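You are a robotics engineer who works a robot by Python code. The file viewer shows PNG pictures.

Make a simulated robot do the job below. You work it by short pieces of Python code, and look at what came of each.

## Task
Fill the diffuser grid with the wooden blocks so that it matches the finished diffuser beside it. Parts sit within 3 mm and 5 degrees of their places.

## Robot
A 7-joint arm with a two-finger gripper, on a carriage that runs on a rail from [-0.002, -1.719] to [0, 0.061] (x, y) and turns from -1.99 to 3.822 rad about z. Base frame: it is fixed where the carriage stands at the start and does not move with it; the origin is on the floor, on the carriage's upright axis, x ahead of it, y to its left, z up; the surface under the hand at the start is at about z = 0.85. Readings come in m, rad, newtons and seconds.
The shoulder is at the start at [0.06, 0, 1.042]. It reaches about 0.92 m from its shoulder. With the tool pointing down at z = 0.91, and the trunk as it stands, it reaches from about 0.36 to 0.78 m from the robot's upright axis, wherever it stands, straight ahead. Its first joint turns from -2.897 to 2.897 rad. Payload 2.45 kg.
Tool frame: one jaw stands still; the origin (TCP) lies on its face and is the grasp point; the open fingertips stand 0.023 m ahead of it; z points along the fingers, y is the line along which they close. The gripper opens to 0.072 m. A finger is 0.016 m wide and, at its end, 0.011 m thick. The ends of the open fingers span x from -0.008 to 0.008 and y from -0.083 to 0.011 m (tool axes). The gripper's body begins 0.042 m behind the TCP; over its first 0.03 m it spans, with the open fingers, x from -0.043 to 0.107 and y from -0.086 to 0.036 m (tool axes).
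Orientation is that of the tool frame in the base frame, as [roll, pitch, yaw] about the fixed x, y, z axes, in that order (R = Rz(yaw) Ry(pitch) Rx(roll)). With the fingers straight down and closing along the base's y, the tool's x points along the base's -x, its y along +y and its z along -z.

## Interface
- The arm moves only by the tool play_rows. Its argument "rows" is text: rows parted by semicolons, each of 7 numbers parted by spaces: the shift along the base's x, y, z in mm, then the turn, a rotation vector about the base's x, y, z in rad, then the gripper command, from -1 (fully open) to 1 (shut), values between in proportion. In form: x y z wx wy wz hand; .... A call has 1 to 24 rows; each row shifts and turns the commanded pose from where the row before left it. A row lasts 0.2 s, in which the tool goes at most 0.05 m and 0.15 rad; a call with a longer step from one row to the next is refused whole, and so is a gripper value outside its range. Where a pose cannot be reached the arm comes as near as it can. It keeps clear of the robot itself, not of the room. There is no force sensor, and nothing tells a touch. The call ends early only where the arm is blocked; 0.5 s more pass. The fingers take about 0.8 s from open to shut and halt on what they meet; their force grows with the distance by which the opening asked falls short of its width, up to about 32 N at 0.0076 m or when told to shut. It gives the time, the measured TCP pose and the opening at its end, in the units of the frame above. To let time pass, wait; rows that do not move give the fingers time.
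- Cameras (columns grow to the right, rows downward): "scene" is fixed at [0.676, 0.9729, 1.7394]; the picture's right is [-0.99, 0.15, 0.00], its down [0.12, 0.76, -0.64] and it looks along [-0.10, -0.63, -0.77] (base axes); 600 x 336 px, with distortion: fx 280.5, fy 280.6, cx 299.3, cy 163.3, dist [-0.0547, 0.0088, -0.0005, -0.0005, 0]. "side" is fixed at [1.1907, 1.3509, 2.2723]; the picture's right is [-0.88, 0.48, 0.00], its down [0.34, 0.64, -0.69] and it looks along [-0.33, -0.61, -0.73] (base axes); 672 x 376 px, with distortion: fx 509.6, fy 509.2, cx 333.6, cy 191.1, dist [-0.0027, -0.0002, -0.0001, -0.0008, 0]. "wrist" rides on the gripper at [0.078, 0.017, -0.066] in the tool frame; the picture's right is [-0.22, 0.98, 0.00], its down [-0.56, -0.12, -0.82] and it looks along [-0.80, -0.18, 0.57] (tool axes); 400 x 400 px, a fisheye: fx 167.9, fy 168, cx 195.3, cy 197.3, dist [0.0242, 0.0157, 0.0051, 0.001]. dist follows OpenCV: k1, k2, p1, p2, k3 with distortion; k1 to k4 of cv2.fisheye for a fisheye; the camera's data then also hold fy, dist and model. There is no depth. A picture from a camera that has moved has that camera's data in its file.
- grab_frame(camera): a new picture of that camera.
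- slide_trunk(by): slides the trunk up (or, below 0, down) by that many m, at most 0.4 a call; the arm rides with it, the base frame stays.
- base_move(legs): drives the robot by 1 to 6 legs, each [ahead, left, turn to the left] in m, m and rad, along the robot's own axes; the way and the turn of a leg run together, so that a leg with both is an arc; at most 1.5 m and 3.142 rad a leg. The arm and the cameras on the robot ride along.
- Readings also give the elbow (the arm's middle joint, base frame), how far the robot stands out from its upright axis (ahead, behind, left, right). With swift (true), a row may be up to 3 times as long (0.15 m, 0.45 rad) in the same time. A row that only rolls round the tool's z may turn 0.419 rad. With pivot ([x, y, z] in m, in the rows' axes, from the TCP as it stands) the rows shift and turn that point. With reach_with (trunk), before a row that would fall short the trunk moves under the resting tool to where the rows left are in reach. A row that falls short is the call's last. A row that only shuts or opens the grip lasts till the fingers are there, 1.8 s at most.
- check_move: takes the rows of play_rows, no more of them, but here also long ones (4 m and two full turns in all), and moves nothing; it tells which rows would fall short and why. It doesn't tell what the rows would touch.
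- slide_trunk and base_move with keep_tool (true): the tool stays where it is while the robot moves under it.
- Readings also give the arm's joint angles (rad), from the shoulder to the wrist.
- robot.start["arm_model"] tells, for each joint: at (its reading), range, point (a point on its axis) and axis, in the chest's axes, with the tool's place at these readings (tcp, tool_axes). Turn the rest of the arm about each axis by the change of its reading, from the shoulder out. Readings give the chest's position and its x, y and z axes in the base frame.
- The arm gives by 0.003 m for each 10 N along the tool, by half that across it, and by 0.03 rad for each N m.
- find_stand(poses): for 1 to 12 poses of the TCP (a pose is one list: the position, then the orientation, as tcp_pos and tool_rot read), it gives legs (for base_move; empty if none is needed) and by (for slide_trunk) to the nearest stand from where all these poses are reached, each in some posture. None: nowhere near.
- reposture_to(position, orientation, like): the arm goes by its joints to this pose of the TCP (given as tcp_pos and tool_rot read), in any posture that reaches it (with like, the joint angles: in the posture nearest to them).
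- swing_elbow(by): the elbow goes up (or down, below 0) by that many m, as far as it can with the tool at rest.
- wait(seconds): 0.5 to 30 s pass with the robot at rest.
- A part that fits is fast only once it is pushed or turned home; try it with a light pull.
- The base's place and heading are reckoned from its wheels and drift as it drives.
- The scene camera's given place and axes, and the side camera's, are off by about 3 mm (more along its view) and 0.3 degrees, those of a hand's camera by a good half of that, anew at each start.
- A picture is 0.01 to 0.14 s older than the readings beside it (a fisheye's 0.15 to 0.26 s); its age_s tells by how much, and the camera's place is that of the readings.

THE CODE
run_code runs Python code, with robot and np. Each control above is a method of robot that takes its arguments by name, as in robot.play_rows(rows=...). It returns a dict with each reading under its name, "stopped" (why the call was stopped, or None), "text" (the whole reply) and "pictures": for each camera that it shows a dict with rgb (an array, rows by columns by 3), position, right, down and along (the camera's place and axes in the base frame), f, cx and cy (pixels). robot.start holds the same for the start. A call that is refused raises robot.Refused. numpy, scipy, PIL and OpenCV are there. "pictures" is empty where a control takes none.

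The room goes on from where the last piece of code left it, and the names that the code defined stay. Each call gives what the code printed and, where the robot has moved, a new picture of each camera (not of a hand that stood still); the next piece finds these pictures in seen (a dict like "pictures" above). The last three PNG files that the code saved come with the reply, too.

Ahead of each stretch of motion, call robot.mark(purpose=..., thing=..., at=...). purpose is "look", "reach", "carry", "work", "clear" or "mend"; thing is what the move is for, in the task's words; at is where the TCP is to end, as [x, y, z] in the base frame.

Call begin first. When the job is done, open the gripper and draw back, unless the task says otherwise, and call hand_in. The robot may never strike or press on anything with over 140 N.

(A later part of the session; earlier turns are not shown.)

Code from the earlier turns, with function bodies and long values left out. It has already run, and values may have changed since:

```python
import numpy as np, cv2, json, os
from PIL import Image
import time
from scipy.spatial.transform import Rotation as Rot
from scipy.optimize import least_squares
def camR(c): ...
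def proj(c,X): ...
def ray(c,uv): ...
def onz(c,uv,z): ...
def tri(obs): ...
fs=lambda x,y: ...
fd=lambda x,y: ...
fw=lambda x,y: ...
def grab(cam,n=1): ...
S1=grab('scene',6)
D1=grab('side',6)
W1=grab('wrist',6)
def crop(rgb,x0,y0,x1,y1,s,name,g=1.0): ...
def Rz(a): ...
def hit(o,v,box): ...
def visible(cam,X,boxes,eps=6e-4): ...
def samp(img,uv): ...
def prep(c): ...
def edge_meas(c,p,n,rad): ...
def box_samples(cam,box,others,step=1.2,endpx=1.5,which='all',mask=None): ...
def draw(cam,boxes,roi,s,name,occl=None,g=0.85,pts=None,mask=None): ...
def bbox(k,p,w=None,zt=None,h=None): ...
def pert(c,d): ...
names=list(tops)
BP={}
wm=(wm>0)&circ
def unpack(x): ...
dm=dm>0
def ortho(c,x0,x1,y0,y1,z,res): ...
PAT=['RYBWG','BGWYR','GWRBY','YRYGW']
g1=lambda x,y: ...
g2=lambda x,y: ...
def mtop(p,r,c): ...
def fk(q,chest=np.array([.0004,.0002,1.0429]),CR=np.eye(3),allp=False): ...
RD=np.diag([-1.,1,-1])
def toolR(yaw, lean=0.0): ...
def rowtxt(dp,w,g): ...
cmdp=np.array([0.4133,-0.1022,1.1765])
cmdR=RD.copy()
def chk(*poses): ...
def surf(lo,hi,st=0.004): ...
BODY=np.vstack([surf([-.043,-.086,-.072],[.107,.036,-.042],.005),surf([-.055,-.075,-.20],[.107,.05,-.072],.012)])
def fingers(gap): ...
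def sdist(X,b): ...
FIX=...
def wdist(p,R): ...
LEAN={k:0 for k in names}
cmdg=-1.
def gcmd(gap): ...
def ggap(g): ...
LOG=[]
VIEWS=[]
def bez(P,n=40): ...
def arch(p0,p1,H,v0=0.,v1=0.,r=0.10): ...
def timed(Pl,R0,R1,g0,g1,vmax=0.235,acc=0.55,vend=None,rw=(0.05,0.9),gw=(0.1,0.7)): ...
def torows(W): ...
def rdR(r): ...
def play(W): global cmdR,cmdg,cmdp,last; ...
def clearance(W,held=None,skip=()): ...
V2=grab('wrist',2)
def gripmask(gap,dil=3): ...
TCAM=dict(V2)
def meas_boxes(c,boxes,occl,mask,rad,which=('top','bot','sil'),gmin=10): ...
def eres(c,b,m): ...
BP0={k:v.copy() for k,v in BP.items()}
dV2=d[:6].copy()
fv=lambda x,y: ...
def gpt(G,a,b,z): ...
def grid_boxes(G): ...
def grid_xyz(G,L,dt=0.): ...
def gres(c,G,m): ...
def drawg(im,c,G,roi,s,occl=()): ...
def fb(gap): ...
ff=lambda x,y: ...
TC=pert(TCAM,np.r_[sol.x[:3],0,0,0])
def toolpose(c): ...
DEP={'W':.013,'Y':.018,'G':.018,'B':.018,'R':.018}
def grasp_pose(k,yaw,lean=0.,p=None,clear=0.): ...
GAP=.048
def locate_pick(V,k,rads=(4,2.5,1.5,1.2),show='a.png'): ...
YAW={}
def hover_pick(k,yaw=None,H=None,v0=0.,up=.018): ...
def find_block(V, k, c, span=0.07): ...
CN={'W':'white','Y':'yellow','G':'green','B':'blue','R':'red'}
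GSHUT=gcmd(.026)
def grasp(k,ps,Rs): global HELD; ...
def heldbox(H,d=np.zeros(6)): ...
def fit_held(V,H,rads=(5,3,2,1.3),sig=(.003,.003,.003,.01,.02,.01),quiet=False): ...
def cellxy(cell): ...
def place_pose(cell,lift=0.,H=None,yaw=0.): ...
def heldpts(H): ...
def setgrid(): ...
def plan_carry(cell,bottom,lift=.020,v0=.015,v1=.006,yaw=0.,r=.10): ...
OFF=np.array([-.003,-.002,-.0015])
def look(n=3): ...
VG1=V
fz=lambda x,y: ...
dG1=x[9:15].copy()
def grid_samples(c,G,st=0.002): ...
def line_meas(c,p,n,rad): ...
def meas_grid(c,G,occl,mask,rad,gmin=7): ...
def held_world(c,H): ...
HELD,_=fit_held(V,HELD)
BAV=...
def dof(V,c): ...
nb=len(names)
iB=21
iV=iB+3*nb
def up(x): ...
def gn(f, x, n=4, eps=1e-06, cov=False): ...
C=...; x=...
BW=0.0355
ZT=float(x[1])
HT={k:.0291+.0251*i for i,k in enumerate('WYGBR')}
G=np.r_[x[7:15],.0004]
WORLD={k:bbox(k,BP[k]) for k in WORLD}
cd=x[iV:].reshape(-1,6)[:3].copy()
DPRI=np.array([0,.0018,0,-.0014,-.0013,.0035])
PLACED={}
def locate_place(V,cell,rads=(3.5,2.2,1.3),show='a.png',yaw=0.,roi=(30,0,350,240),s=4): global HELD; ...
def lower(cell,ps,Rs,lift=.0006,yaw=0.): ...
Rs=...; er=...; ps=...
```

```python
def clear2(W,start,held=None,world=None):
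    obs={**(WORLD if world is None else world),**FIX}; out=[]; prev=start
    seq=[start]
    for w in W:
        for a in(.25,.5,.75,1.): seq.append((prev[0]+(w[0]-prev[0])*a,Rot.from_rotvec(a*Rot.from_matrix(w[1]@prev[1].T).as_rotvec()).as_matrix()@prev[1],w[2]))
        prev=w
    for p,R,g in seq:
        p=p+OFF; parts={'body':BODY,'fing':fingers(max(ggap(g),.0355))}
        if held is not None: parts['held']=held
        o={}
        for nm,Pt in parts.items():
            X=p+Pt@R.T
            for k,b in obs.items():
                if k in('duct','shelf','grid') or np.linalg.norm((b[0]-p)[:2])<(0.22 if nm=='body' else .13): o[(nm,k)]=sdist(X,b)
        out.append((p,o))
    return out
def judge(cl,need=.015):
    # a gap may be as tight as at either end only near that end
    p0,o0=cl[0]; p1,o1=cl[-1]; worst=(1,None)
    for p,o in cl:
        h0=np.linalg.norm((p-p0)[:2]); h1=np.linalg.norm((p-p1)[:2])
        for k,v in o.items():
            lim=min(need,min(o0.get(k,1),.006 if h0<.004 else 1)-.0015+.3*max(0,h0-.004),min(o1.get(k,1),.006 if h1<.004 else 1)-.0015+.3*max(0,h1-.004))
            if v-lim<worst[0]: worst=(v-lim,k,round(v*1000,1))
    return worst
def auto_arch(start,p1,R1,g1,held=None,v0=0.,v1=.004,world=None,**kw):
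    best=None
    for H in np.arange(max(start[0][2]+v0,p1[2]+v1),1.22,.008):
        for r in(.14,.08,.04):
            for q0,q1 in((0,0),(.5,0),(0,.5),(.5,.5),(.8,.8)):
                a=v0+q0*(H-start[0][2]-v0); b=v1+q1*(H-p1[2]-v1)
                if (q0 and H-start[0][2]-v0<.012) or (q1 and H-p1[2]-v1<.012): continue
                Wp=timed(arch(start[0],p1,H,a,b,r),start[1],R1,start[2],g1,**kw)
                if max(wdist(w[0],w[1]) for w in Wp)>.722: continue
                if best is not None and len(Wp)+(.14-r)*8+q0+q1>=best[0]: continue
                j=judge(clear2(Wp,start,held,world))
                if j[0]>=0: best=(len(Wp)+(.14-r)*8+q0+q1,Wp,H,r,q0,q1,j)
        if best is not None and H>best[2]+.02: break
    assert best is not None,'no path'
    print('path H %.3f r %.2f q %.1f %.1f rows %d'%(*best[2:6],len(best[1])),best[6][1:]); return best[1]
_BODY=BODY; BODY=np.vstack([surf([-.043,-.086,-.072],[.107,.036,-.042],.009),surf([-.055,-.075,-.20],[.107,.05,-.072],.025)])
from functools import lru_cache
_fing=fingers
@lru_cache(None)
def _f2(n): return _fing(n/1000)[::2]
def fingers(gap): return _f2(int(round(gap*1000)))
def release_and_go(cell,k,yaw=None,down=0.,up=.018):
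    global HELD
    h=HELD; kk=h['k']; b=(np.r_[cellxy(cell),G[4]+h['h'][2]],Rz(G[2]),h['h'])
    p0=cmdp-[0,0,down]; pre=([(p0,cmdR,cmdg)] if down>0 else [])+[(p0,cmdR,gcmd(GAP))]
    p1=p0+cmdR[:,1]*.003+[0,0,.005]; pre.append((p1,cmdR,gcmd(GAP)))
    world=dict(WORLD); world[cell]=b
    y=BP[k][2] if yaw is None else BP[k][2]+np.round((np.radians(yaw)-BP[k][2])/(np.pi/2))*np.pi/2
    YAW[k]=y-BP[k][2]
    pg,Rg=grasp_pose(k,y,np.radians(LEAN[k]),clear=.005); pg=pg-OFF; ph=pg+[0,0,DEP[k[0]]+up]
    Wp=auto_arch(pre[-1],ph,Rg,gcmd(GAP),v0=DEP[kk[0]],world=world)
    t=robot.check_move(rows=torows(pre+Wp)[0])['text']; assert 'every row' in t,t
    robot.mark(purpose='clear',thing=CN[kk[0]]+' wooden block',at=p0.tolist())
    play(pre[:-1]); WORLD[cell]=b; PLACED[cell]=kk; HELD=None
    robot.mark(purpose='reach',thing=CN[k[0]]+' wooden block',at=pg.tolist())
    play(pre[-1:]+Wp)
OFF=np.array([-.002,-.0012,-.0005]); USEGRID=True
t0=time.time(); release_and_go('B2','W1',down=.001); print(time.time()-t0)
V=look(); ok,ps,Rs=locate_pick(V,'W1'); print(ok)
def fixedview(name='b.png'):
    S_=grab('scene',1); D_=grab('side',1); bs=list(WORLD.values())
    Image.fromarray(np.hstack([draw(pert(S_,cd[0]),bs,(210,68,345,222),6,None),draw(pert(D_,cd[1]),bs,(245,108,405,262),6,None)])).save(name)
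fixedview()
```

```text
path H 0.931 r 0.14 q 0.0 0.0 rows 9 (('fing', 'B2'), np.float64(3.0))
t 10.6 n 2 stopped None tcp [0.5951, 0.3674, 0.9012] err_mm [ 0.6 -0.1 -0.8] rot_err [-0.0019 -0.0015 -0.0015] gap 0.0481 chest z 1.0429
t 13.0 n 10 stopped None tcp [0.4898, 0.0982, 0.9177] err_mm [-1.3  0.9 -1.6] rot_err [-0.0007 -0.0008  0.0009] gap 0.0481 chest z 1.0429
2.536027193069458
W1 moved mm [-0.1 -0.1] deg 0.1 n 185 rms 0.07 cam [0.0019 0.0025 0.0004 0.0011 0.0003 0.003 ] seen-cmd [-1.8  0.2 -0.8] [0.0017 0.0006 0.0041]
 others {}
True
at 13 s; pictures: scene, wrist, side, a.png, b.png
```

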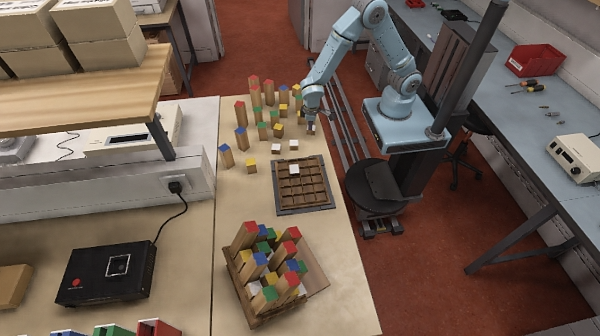

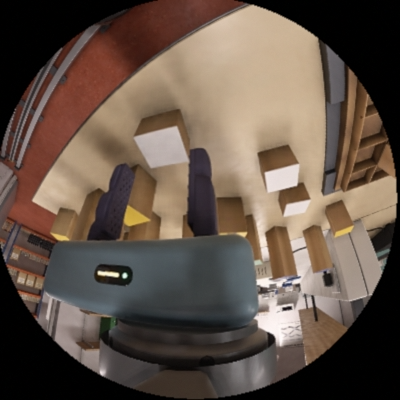

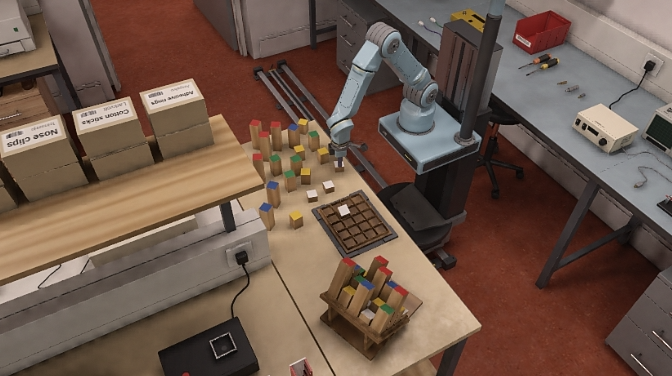

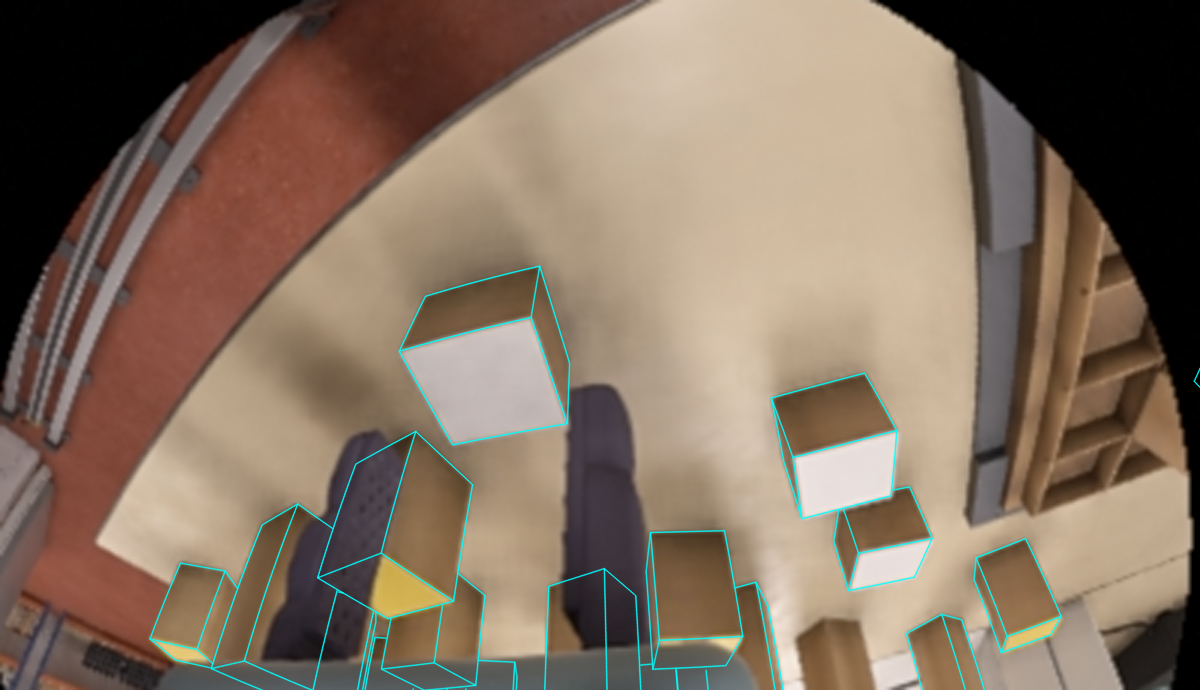

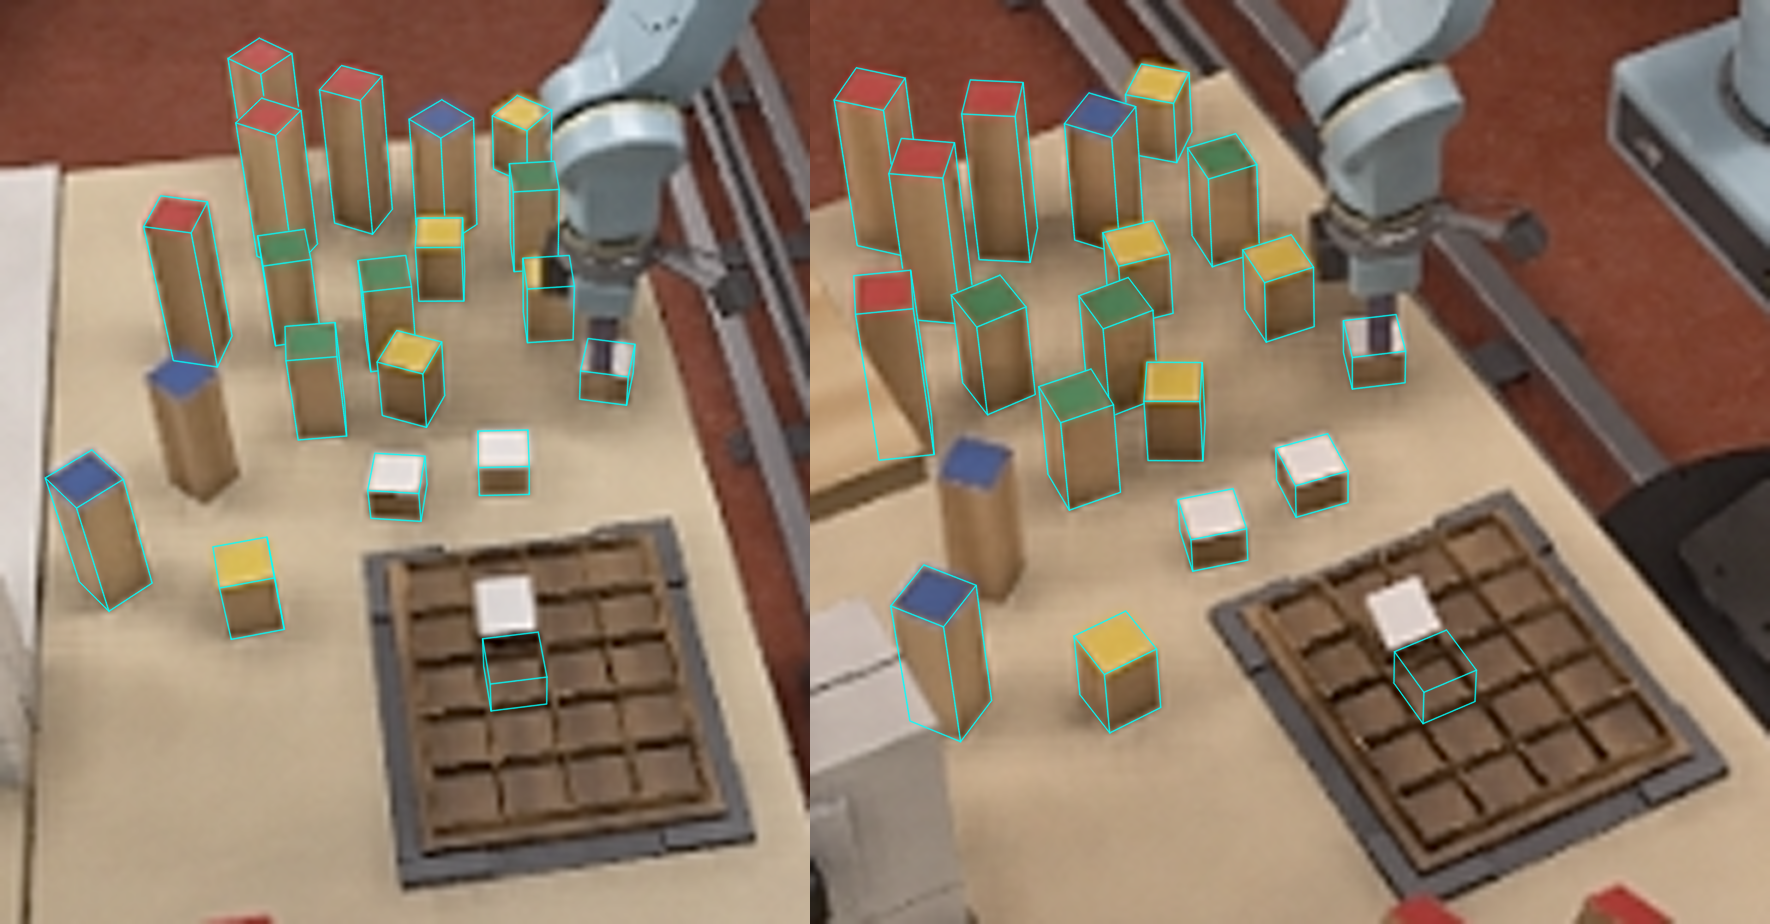

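```python
S_=grab('scene',4); D_=grab('side',4); V=look()
def big(c,roi,s,g=.75): return draw(c,[],roi,s,None,g=g)
Image.fromarray(np.hstack([big(S_,(274,152,314,192),20),big(D_,(324,192,364,232),20)])).save('a.png')
crop(V['img'],320,90,400,190,10,'b.png',.7)
print([ (l['cmdp'].round(4),l['r']['tcp_pos']) for l in LOG[-3:]])
st=(LOG[-2]['cmdp']+LOG[-2]['cmdR'][:,1]*.003+[0,0,.005],LOG[-2]['cmdR'],gcmd(GAP))
for w in timed(arch(st[0],cmdp,.931,.013,.004,.14),st[1],cmdR,st[2],st[2]): print(((w[0]-LOG[-2]['cmdp'])*1000).round(1))
```

```text
[(array([0.5945, 0.3675, 0.903 ]), [0.5954, 0.3671, 0.9036]), (array([0.5945, 0.3675, 0.902 ]), [0.5951, 0.3674, 0.9012]), (array([0.4911, 0.0973, 0.9193]), [0.4898, 0.0982, 0.9177])]
[ 0.   3.  17.3]
[-10.4 -24.6  25.7]
[-26.2 -66.2  28.1]
[ -42.  -108.    28.9]
[ -57.9 -149.8   28.9]
[ -73.7 -191.7   28.6]
[ -89.5 -233.3   27.3]
[-100.8 -263.3   24.4]
[-103.4 -270.1   17.3]
at 13 s; pictures: a.png, b.png
```

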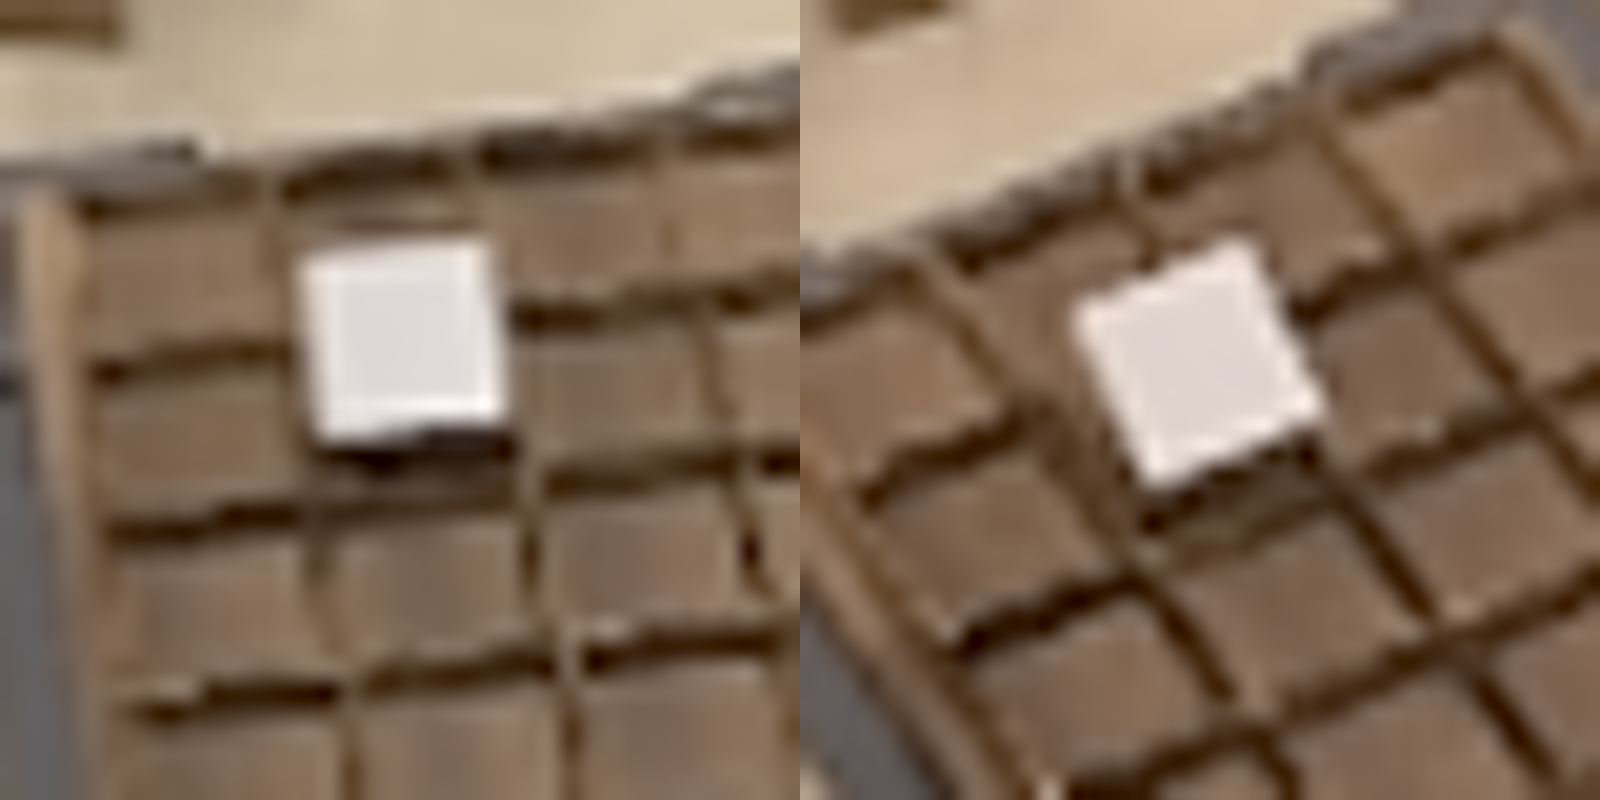

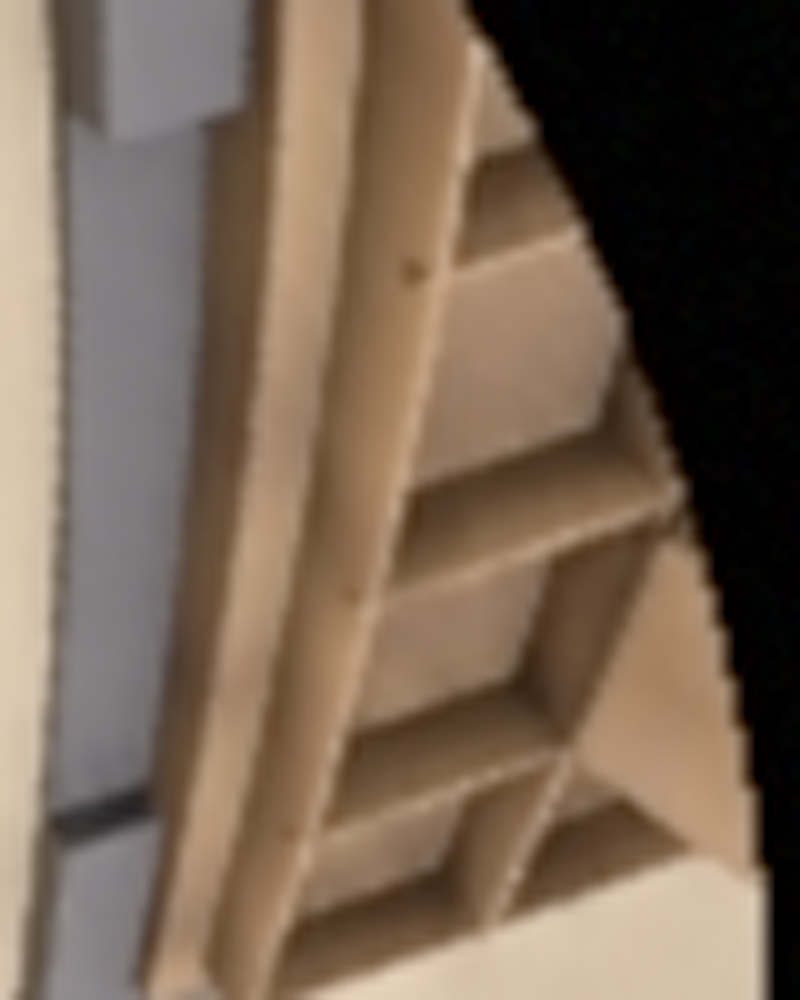

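```python
WORLD['B2']=bbox('B2',BP['B2']); PLACED={}
def tilted(p): return (p[:3],Rot.from_rotvec(p[3:6]).as_matrix(),np.array([BW/2,BW/2,HT['W']/2]))
pt=np.r_[cellxy('B1')+[0,.003],G[4]+.0195,-.33,0,0]
Sx,Dx=pert(prep(S_),cd[0]),pert(prep(D_),cd[1]); p0=pt.copy()
for rad in(2,1.5,1.2):
    Ms=[meas_boxes(c,{0:tilted(pt)},{},None,rad,which=('top',),gmin=40)[0] for c in(Sx,Dx)]
    pt=gn(lambda p:(np.concatenate([eres(c,tilted(p),m) for c,m in zip((Sx,Dx),Ms)]),(p-p0)/np.array([.002,.005,.002,.05,.03,.03])),pt)
print(pt.round(4),cellxy('B1'))
Image.fromarray(np.hstack([draw(Sx,[tilted(pt)],(274,152,314,192),20,None),draw(Dx,[tilted(pt)],(324,192,364,232),20,None)])).save('c.png')
WORLD['Wt']=tilted(pt)
def lagged(W,start,tau):
    # the commanded path, and the same path through a lag that cuts its corners
    Pp=np.array([np.r_[start[0],0,0,0]]+[np.r_[w[0],Rot.from_matrix(w[1]@start[1].T).as_rotvec()] for w in W]); gs=[start[2]]+[w[2] for w in W]
    T=np.arange(len(Pp))*.2; ts=np.arange(0,T[-1]+(1.2 if tau else 0.001),.01); U=np.stack([np.interp(ts,T,Pp[:,k]) for k in range(6)],1); gg=np.interp(ts,T,gs)
    if tau:
        for i in range(1,len(U)): U[i]=U[i-1]+(U[i]-U[i-1])*(1-np.exp(-.01/tau))
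    out=[]; lastp=None
    for i,u in enumerate(U):
        if lastp is None or np.linalg.norm(u[:3]-lastp)>.007 or i==len(U)-1:
            out.append((u[:3],Rot.from_rotvec(u[3:]).as_matrix()@start[1],gg[i])); lastp=u[:3]
    return out
def clear2(W,start,held=None,world=None,tau=0):
    obs={**(WORLD if world is None else world),**FIX}; out=[]
    for p,R,g in lagged(W,start,tau):
        p=p+OFF; parts={'body':BODY,'fing':fingers(max(ggap(g),.0355))}
        if held is not None: parts['held']=held
        o={}
        for nm,Pt in parts.items():
            X=p+Pt@R.T; zl=X[:,2].min()
            for k,b in obs.items():
                if b[0][2]+np.abs(b[1][2])@b[2]<zl-.025: continue
                if k in('duct','shelf','grid') or np.linalg.norm((b[0]-p)[:2])<(0.22 if nm=='body' else .13): o[(nm,k)]=sdist(X,b)
        out.append((p,o))
    return out
def judge(cl,need=.016):
    p0,o0=cl[0]; p1,o1=cl[-1]; worst=(1,None,None)
    for p,o in cl:
        h0=np.linalg.norm((p-p0)[:2]); h1=np.linalg.norm((p-p1)[:2])
        for k,v in o.items():
            lim=min(need,o0.get(k,1)-.001+1.5*max(0,h0-.001) if o0.get(k,1)<need+.001 else 1,o1.get(k,1)-.0015+.4*max(0,h1-.003) if o1.get(k,1)<need+.0015 else 1)
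            if v-lim<worst[0]: worst=(v-lim,k,round(v*1000,1))
    return worst
def auto_arch(start,p1,R1,g1,held=None,v0=0.,v1=.004,world=None,**kw):
    cand=[]
    for H in np.arange(max(start[0][2]+v0,p1[2]+v1)+.008,1.22,.01):
        for r in(.14,.08,.04):
            for q0,q1 in((0,0),(.5,0),(0,.5),(.5,.5),(.8,.3),(.3,.8),(.8,.8)):
                a=v0+q0*(H-start[0][2]-v0); b=v1+q1*(H-p1[2]-v1)
                Pl=arch(start[0],p1,H,a,b,r); L=np.linalg.norm(np.diff(Pl,axis=0),axis=1).sum()
                cand.append((L+(.14-r)*.15+(q0+q1)*.008,H,r,a,b,Pl))
    cand.sort(key=lambda c:c[0])
    for cst,H,r,a,b,Pl in cand:
        Wp=timed(Pl,start[1],R1,start[2],g1,**kw)
        if max(wdist(w[0],w[1]) for w in Wp)>.724: continue
        j=judge(clear2(Wp,start,held,world,.22))
        if j[0]<0: continue
        j2=judge(clear2(Wp,start,held,world,0))
        if j2[0]<0: continue
        print('path H %.3f r %.2f up %.3f down %.3f rows %d'%(H,r,a,b,len(Wp)),j[1:],j2[1:]); return Wp
    raise RuntimeError('no path')
def carry(cell,lift=.022,yaw=0.,v0=.02):
    assert PAT['ABCD'.index(cell[0])][int(cell[1])]==HELD['k'][0] and 'c'+cell not in WORLD
    p,R=place_pose(cell,lift,yaw=yaw); p=p-OFF
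    Wp=auto_arch((cmdp,cmdR,cmdg),p,R,cmdg,held=heldpts(HELD)[::2],v0=v0,v1=.008)
    t=robot.check_move(rows=torows(Wp)[0])['text']; assert 'every row' in t,t
    robot.mark(purpose='carry',thing=CN[HELD['k'][0]]+' wooden block',at=(p-[0,0,lift]).tolist())
    play(Wp)
def grasp(k,ps,Rs):
    global HELD
    pg,Rg=grasp_pose(k,BP[k][2]+YAW[k],np.radians(LEAN[k]),clear=.0035)
    pc=cmdp+(pg-ps); Rc=Rg@Rs.T@cmdR
    mid=np.r_[pc[:2],pc[2]+.6*(cmdp[2]-pc[2])]
    Wp=timed(np.vstack([bez([cmdp,np.r_[pc[:2],cmdp[2]*.5+mid[2]*.5],mid]),pc]),cmdR,Rc,cmdg,cmdg,vmax=.10,rw=(0,.5))
    pe=pc-Rg[:,1]*.0033
    Wp+=[(pe,Rc,gcmd(.041)),(pe,Rc,GSHUT)]
    robot.mark(purpose='reach',thing=CN[k[0]]+' wooden block',at=pe.tolist())
    r=play(Wp)
    assert .031<r['finger_gap']<.037,'grip'
    b=WORLD.pop(k); pt=pg-Rg[:,1]*.0033
    c=Rg.T@(b[0]-pt); c[1]=-.0177
    HELD=dict(k=k,c=c,R=Rg.T@Rz(BP[k][2]+YAW[k]),h=b[2].copy())
    HELD,_=fit_held(look(2),HELD)
ok,ps,Rs=locate_pick(V,'W1',show=None); assert ok
grasp('W1',ps,Rs); carry('D4'); V=look(); ps,Rs,er,rv=locate_place(V,'D4')
```

```text
[ 0.5914  0.305   0.8841 -0.3783  0.0091 -0.0088] [0.59109668 0.30750581]
W1 moved mm [-0.   0.1] deg -0.0 n 185 rms 0.07 cam [ 0.0018  0.0027  0.0003  0.0005 -0.0001  0.0023] seen-cmd [-1.8  0.4 -0.8] [0.001  0.0001 0.0034]
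 others {}
t 14.6 n 5 stopped None tcp [0.4883, 0.0915, 0.8883] err_mm [-0.9  0.2 -0.4] rot_err [ 0.0005  0.0003 -0.0041] gap 0.0347 chest z 1.0429
held shift mm [ 1.3 -0.2 -0.1] rot [ 0.0006 -0.0057 -0.0017] n 182 rms 0.10
path H 0.941 r 0.14 up 0.020 down 0.008 rows 11 (('held', 'grid'), np.float64(10.6)) (('held', 'grid'), np.float64(10.6))
t 17.3 n 11 stopped None tcp [0.513, 0.4493, 0.925] err_mm [ 0.5 -0.5 -0. ] rot_err [0.002  0.0043 0.0031] gap 0.0347 chest z 1.0407
held shift mm [ 0.4  0.5 -0.4] rot [-0.0077 -0.0026 -0.0012] n 187 rms 0.09
D4 foot off mm [ 0.4  1.8 22.9] tilt deg [0.46 0.09 0.38] grid n 462 med 0.13 cam [ 0.0012  0.0028  0.0002 -0.0016 -0.0011  0.0024] sd [0.11 0.15 0.2 ] seen-cmd [-1.2 -0.  -0. ] {}
at 17 s; pictures: scene, wrist, side, c.png, a.png
```

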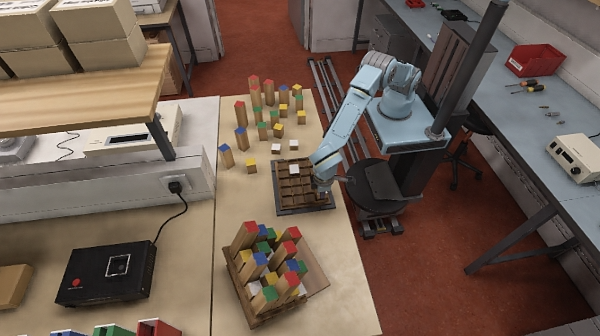

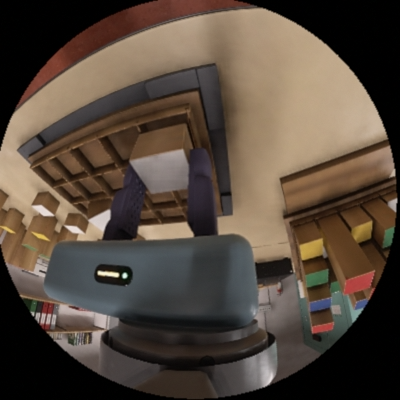

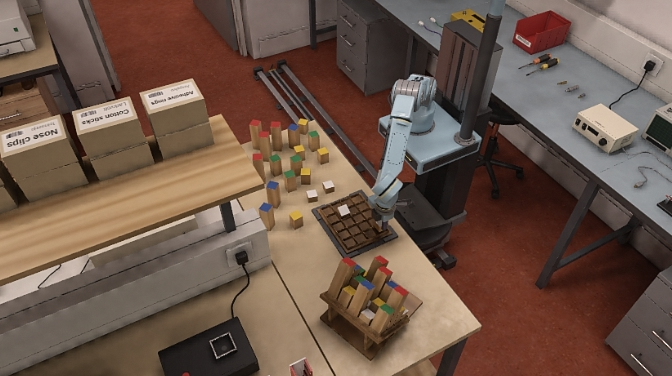

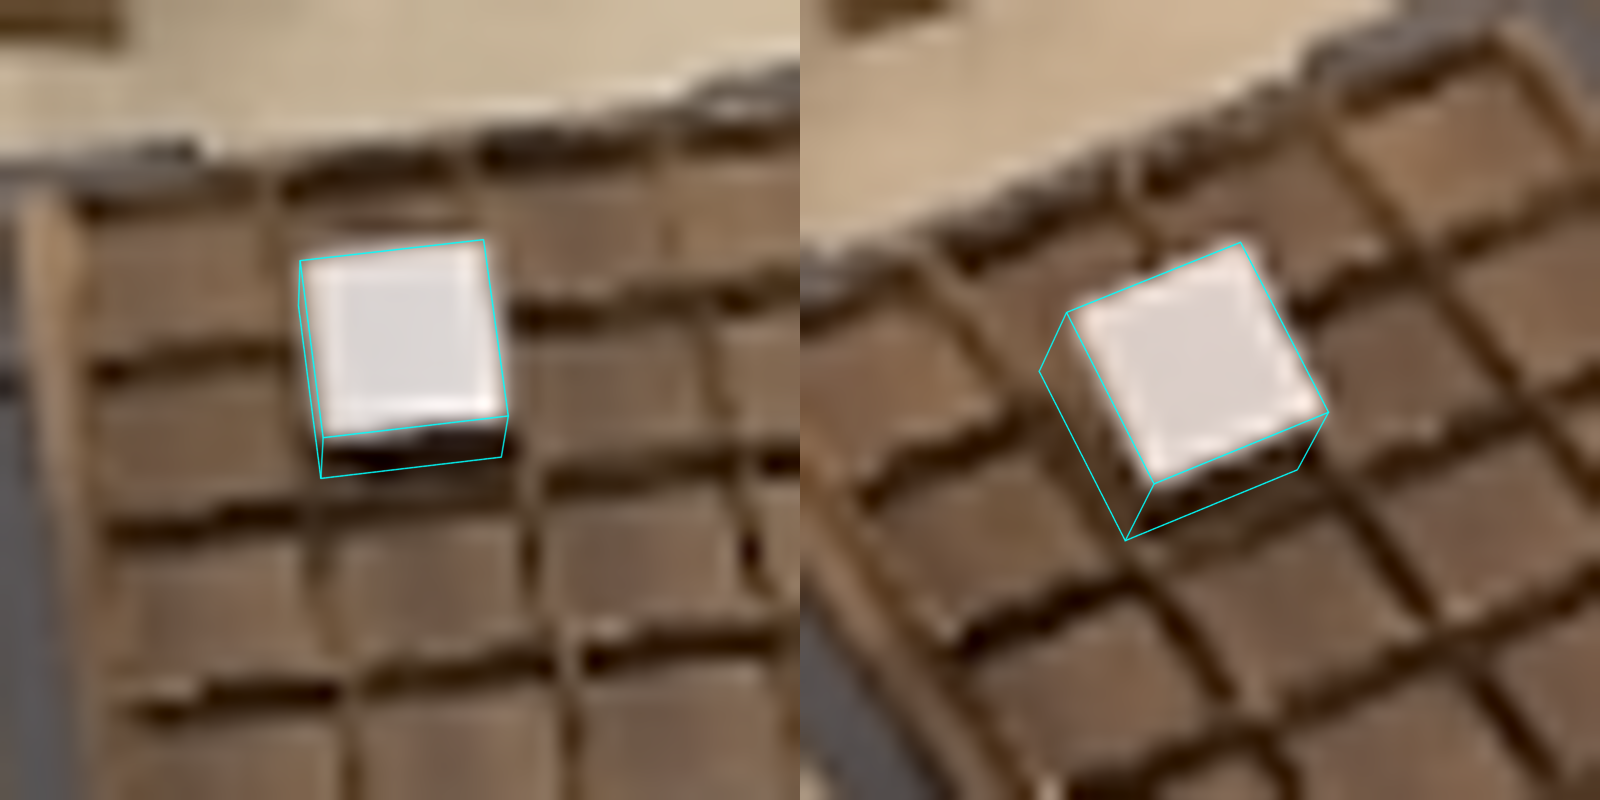

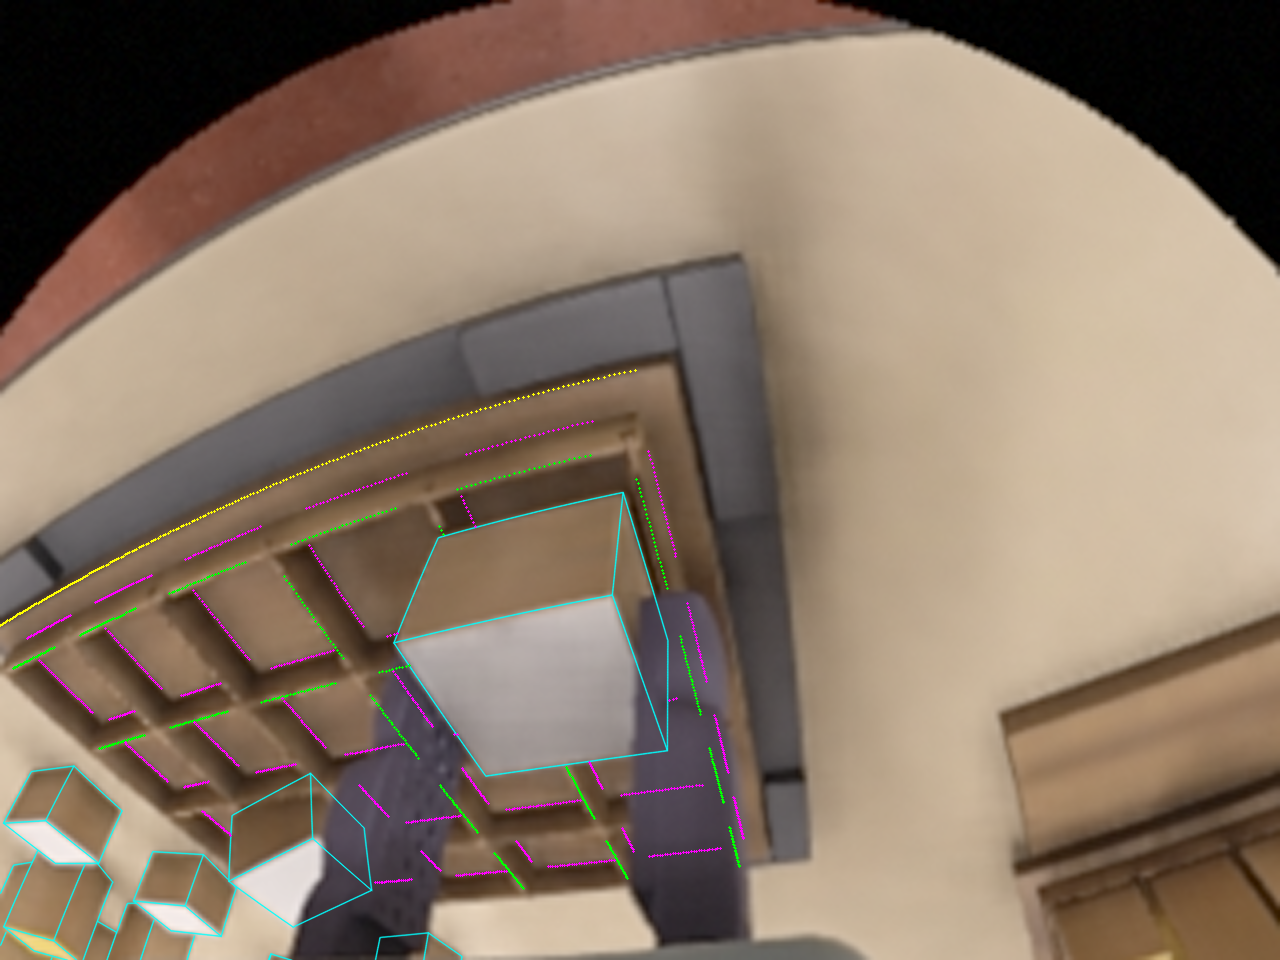

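```python
lower('D4',ps,Rs,lift=0.); V=look(); H0=dict(HELD); ps,Rs,er,rv=locate_place(V,'D4',show=None)
assert np.abs(er[:2]).max()<.002 and er[2]<.0035
def release_to(cell,ph,Rg,pg,thing,purpose='reach',v1=.004,gap=None,**kw):
    global HELD
    gap=gap or GAP; h=HELD; kk=h['k']; b=(np.r_[cellxy(cell),G[4]+h['h'][2]],Rz(G[2]),h['h'])
    p0=cmdp.copy(); op=[(p0,cmdR,gcmd(GAP))]
    p1=p0+cmdR[:,1]*.004+[0,0,.007]; st=(p1,cmdR,gcmd(GAP))
    world=dict(WORLD); world['c'+cell]=b
    Wp=auto_arch(st,ph,Rg,gcmd(gap),v0=DEP[kk[0]]+.012,v1=v1,world=world,**kw)
    t=robot.check_move(rows=torows(op+[st]+Wp)[0])['text']; assert 'every row' in t,t
    robot.mark(purpose='clear',thing=CN[kk[0]]+' wooden block',at=p0.tolist())
    r=play(op); assert r['finger_gap']>.043
    WORLD['c'+cell]=b; PLACED['c'+cell]=kk; HELD=None
    robot.mark(purpose=purpose,thing=thing,at=np.asarray(pg).tolist())
    play([st]+Wp)
def release_and_go(cell,k,yaw=None,up=.02,**kw):
    y=BP[k][2] if yaw is None else BP[k][2]+np.round((np.radians(yaw)-BP[k][2])/(np.pi/2))*np.pi/2
    YAW[k]=y-BP[k][2]
    pg,Rg=grasp_pose(k,y,np.radians(LEAN[k]),clear=.005); pg=pg-OFF; ph=pg+[0,0,DEP[k[0]]+up]
    release_to(cell,ph,Rg,pg,CN[k[0]]+' wooden block',**kw)
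def tilt_grasp(b,clear,dep=.012):
    R=b[1]@RD; return b[0]+b[1][:,2]*(b[2][2]-dep+.023)+R[:,1]*(BW/2+clear),R
pg,Rg=tilt_grasp(WORLD['Wt'],.005); pg=pg-OFF; ph=pg-Rg[:,2]*.034
gp=FIX['grid']; release_to('D4',ph,Rg,pg,'tilted white wooden block',purpose='mend')
V=look()
def locate_tilted(V,pt):
    mk=gripmask(V['gap']); d=np.r_[DPRI,pt]; W_={j:b for j,b in WORLD.items() if j!='Wt'}
    for rad in(4,2.5,1.5,1.2):
        c=pert(V,d[:6]); bxs=dict(W_,Wt=tilted(d[6:])); M=meas_boxes(c,bxs,grid_boxes(G),mk,rad); mg=meas_grid(c,G,list(bxs.values()),mk,rad)
        def f(d):
            c=pert(V,d[:6]); return np.concatenate([eres(c,tilted(d[6:]) if j=='Wt' else W_[j],m) for j,m in M.items()]+[gres(c,G,mg)]),np.r_[(d[:6]-DPRI)/np.array([.0012]*3+[.002]*3)*2,(d[6:]-pt)/np.array([.002]*3+[.05]*3)]
        d=gn(f,d,3)
    c=pert(V,d[:6]); print(d.round(4),len(M['Wt'][0]),np.std(eres(c,tilted(d[6:]),M['Wt']))*.35); return d[6:],c
pt,c=locate_tilted(V,pt); WORLD['Wt']=tilted(pt); ps,Rs=toolpose(c); print((ps-cmdp)*1000)
roi=(30,0,380,240); Image.fromarray(drawg(draw(c,list(WORLD.values()),roi,4,None,g=.7),c,G,roi,4,list(WORLD.values()))).save('a.png'); fixedview()
```

```text
t 18.4 n 4 stopped None tcp [0.5118, 0.449, 0.903] err_mm [-0.4  0.7  1. ] rot_err [ 0.0028 -0.0031  0.0016] gap 0.0347 chest z 1.0408
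held shift mm [ 0.2  0.1 -0.1] rot [-0.0016  0.0022 -0.0016] n 143 rms 0.12
D4 foot off mm [-0.6  0.7  2.1] tilt deg [ 0.08 -0.26  0.06] grid n 450 med 0.13 cam [ 0.0003  0.0031 -0.0002 -0.0018  0.0004  0.0034] sd [0.11 0.16 0.2 ] seen-cmd [-1.9  0.6  2. ] {}
path H 0.944 r 0.14 up 0.025 down 0.004 rows 6 (('fing', 'cD4'), np.float64(2.4)) (('fing', 'cD4'), np.float64(2.4))
t 19.0 n 1 stopped None tcp [0.5129, 0.4501, 0.9018] err_mm [ 0.7  1.8 -0.2] rot_err [-0.0042 -0.002   0.0026] gap 0.0474 chest z 1.0406
t 20.8 n 7 stopped None tcp [0.5948, 0.3488, 0.9314] err_mm [ 0.6 -0.5 -0.1] rot_err [ 0.0048  0.0007 -0.0023] gap 0.0474 chest z 1.0407
[ 7.000e-04  2.800e-03 -9.000e-04 -1.600e-03 -7.000e-04  5.900e-03
  5.907e-01  3.067e-01  8.849e-01 -3.881e-01 -9.000e-04 -2.290e-02] 155 0.11054127779743018
[-0.93905641 -0.15285481  0.72908498]
at 21 s; pictures: scene, wrist, side, a.png, b.png
```

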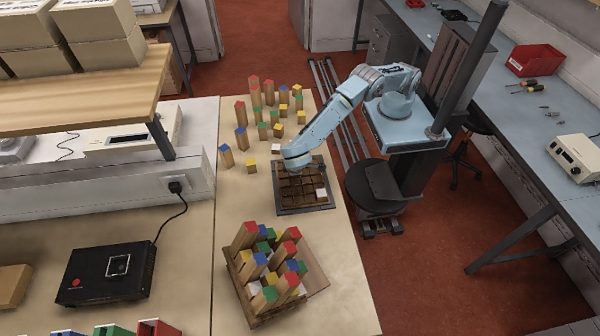

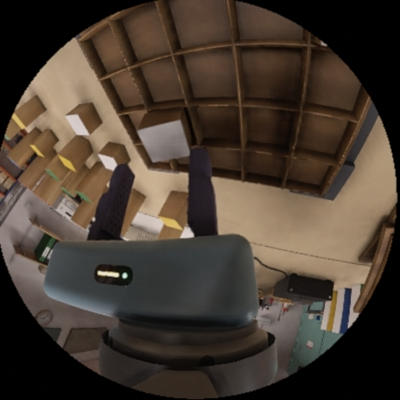

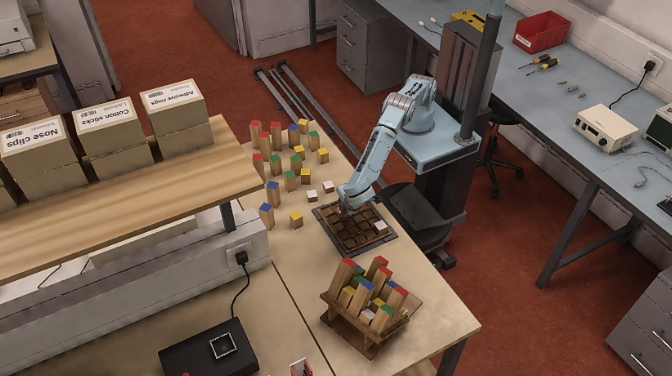

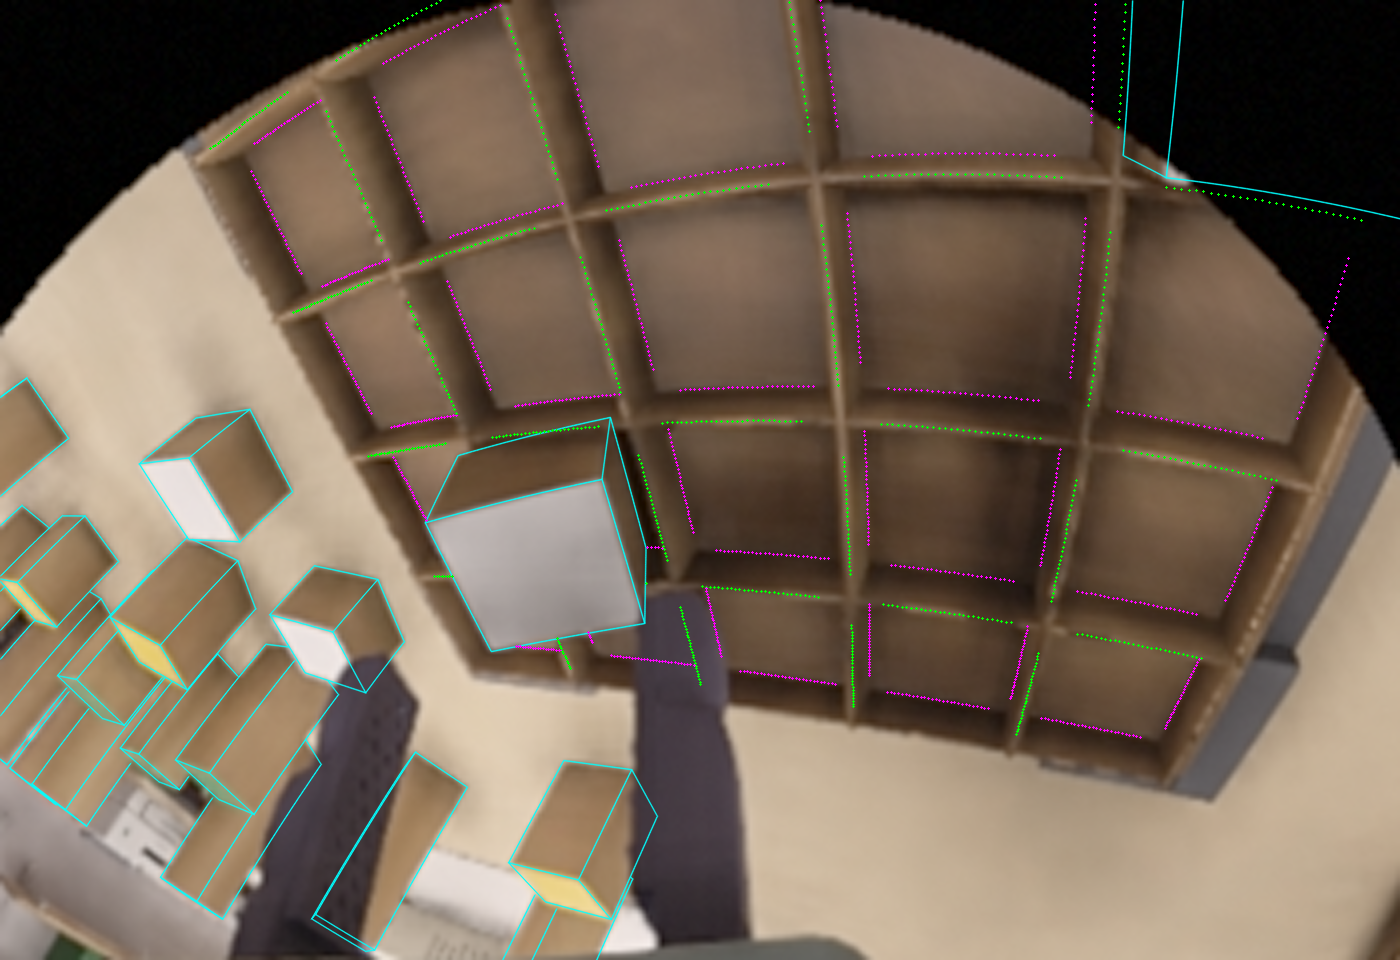

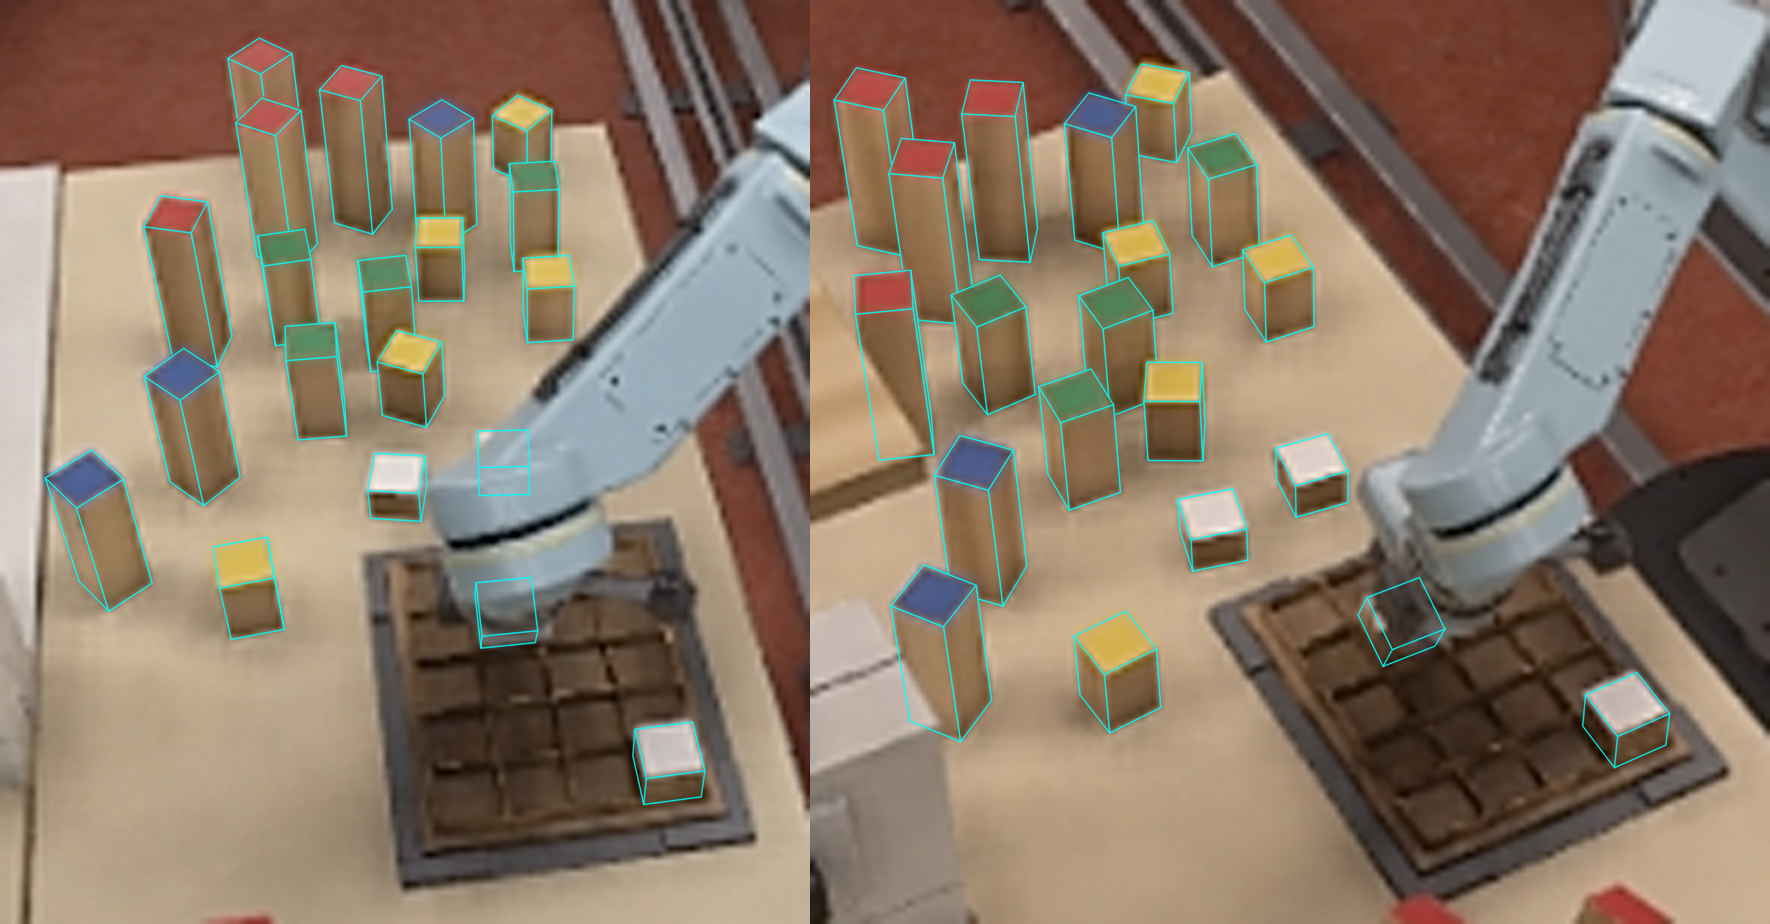

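```python
b=WORLD['Wt']; pg,Rg=tilt_grasp(b,.0035,.0115); pc=cmdp+(pg-ps); Rc=Rg@Rs.T@cmdR
X=pg+fingers(.0474)@Rg.T; print(min(sdist(X,w) for w in grid_boxes(G).values()))
Wp=timed(np.vstack([bez([cmdp,pc-Rg[:,2]*.026,pc-Rg[:,2]*.018]),pc]),cmdR,Rc,cmdg,cmdg,vmax=.08,rw=(0,.5))
pe=pc-Rg[:,1]*.0033; Wp+=[(pe,Rc,gcmd(.041)),(pe,Rc,GSHUT)]
robot.mark(purpose='mend',thing='tilted white wooden block',at=pe.tolist())
r=play(Wp); assert .031<r['finger_gap']<.037
WORLD.pop('Wt'); c_=Rg.T@(b[0]-(pg-Rg[:,1]*.0033)); c_[1]=-.0177
HELD=dict(k='W2',c=c_,R=Rg.T@b[1],h=b[2].copy()); HELD,_=fit_held(look(2),HELD)
p,R=place_pose('B2',.022); p=p-OFF
Wp=auto_arch((cmdp,cmdR,cmdg),p,R,cmdg,held=heldpts(HELD)[::2],v0=.022,v1=.004)
robot.mark(purpose='mend',thing='white wooden block',at=(p-[0,0,.022]).tolist())
play(Wp); V=look(); ps,Rs,er,rv=locate_place(V,'B2')
```

```text
0.008995671977035252
t 22.7 n 5 stopped None tcp [0.5912, 0.3327, 0.9006] err_mm [-0.9 -0.6 -0.9] rot_err [0.0039 0.0021 0.003 ] gap 0.0347 chest z 1.0407
held shift mm [-1.3 -0.6 -0.4] rot [-0.0133 -0.0157  0.0013] n 159 rms 0.26
path H 0.938 r 0.14 up 0.022 down 0.004 rows 6 (('fing', 'grid'), np.float64(4.8)) (('fing', 'grid'), np.float64(4.8))
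t 24.3 n 6 stopped None tcp [0.5925, 0.3686, 0.9247] err_mm [ 0.3  0.2 -1.3] rot_err [ 0.0017 -0.0018  0.0002] gap 0.0347 chest z 1.0407
held shift mm [ 1.4  0.8 -1.1] rot [-0.005   0.0106 -0.0027] n 179 rms 0.11
B2 foot off mm [-1.3  0.8 24.8] tilt deg [-0.01  0.44  0.54] grid n 630 med 0.12 cam [-0.001   0.0021  0.0003 -0.0075 -0.0019  0.0064] sd [0.08 0.06 0.07] seen-cmd [-1.9 -1.1  1.1] {}
at 24 s; pictures: scene, wrist, side, a.png
```

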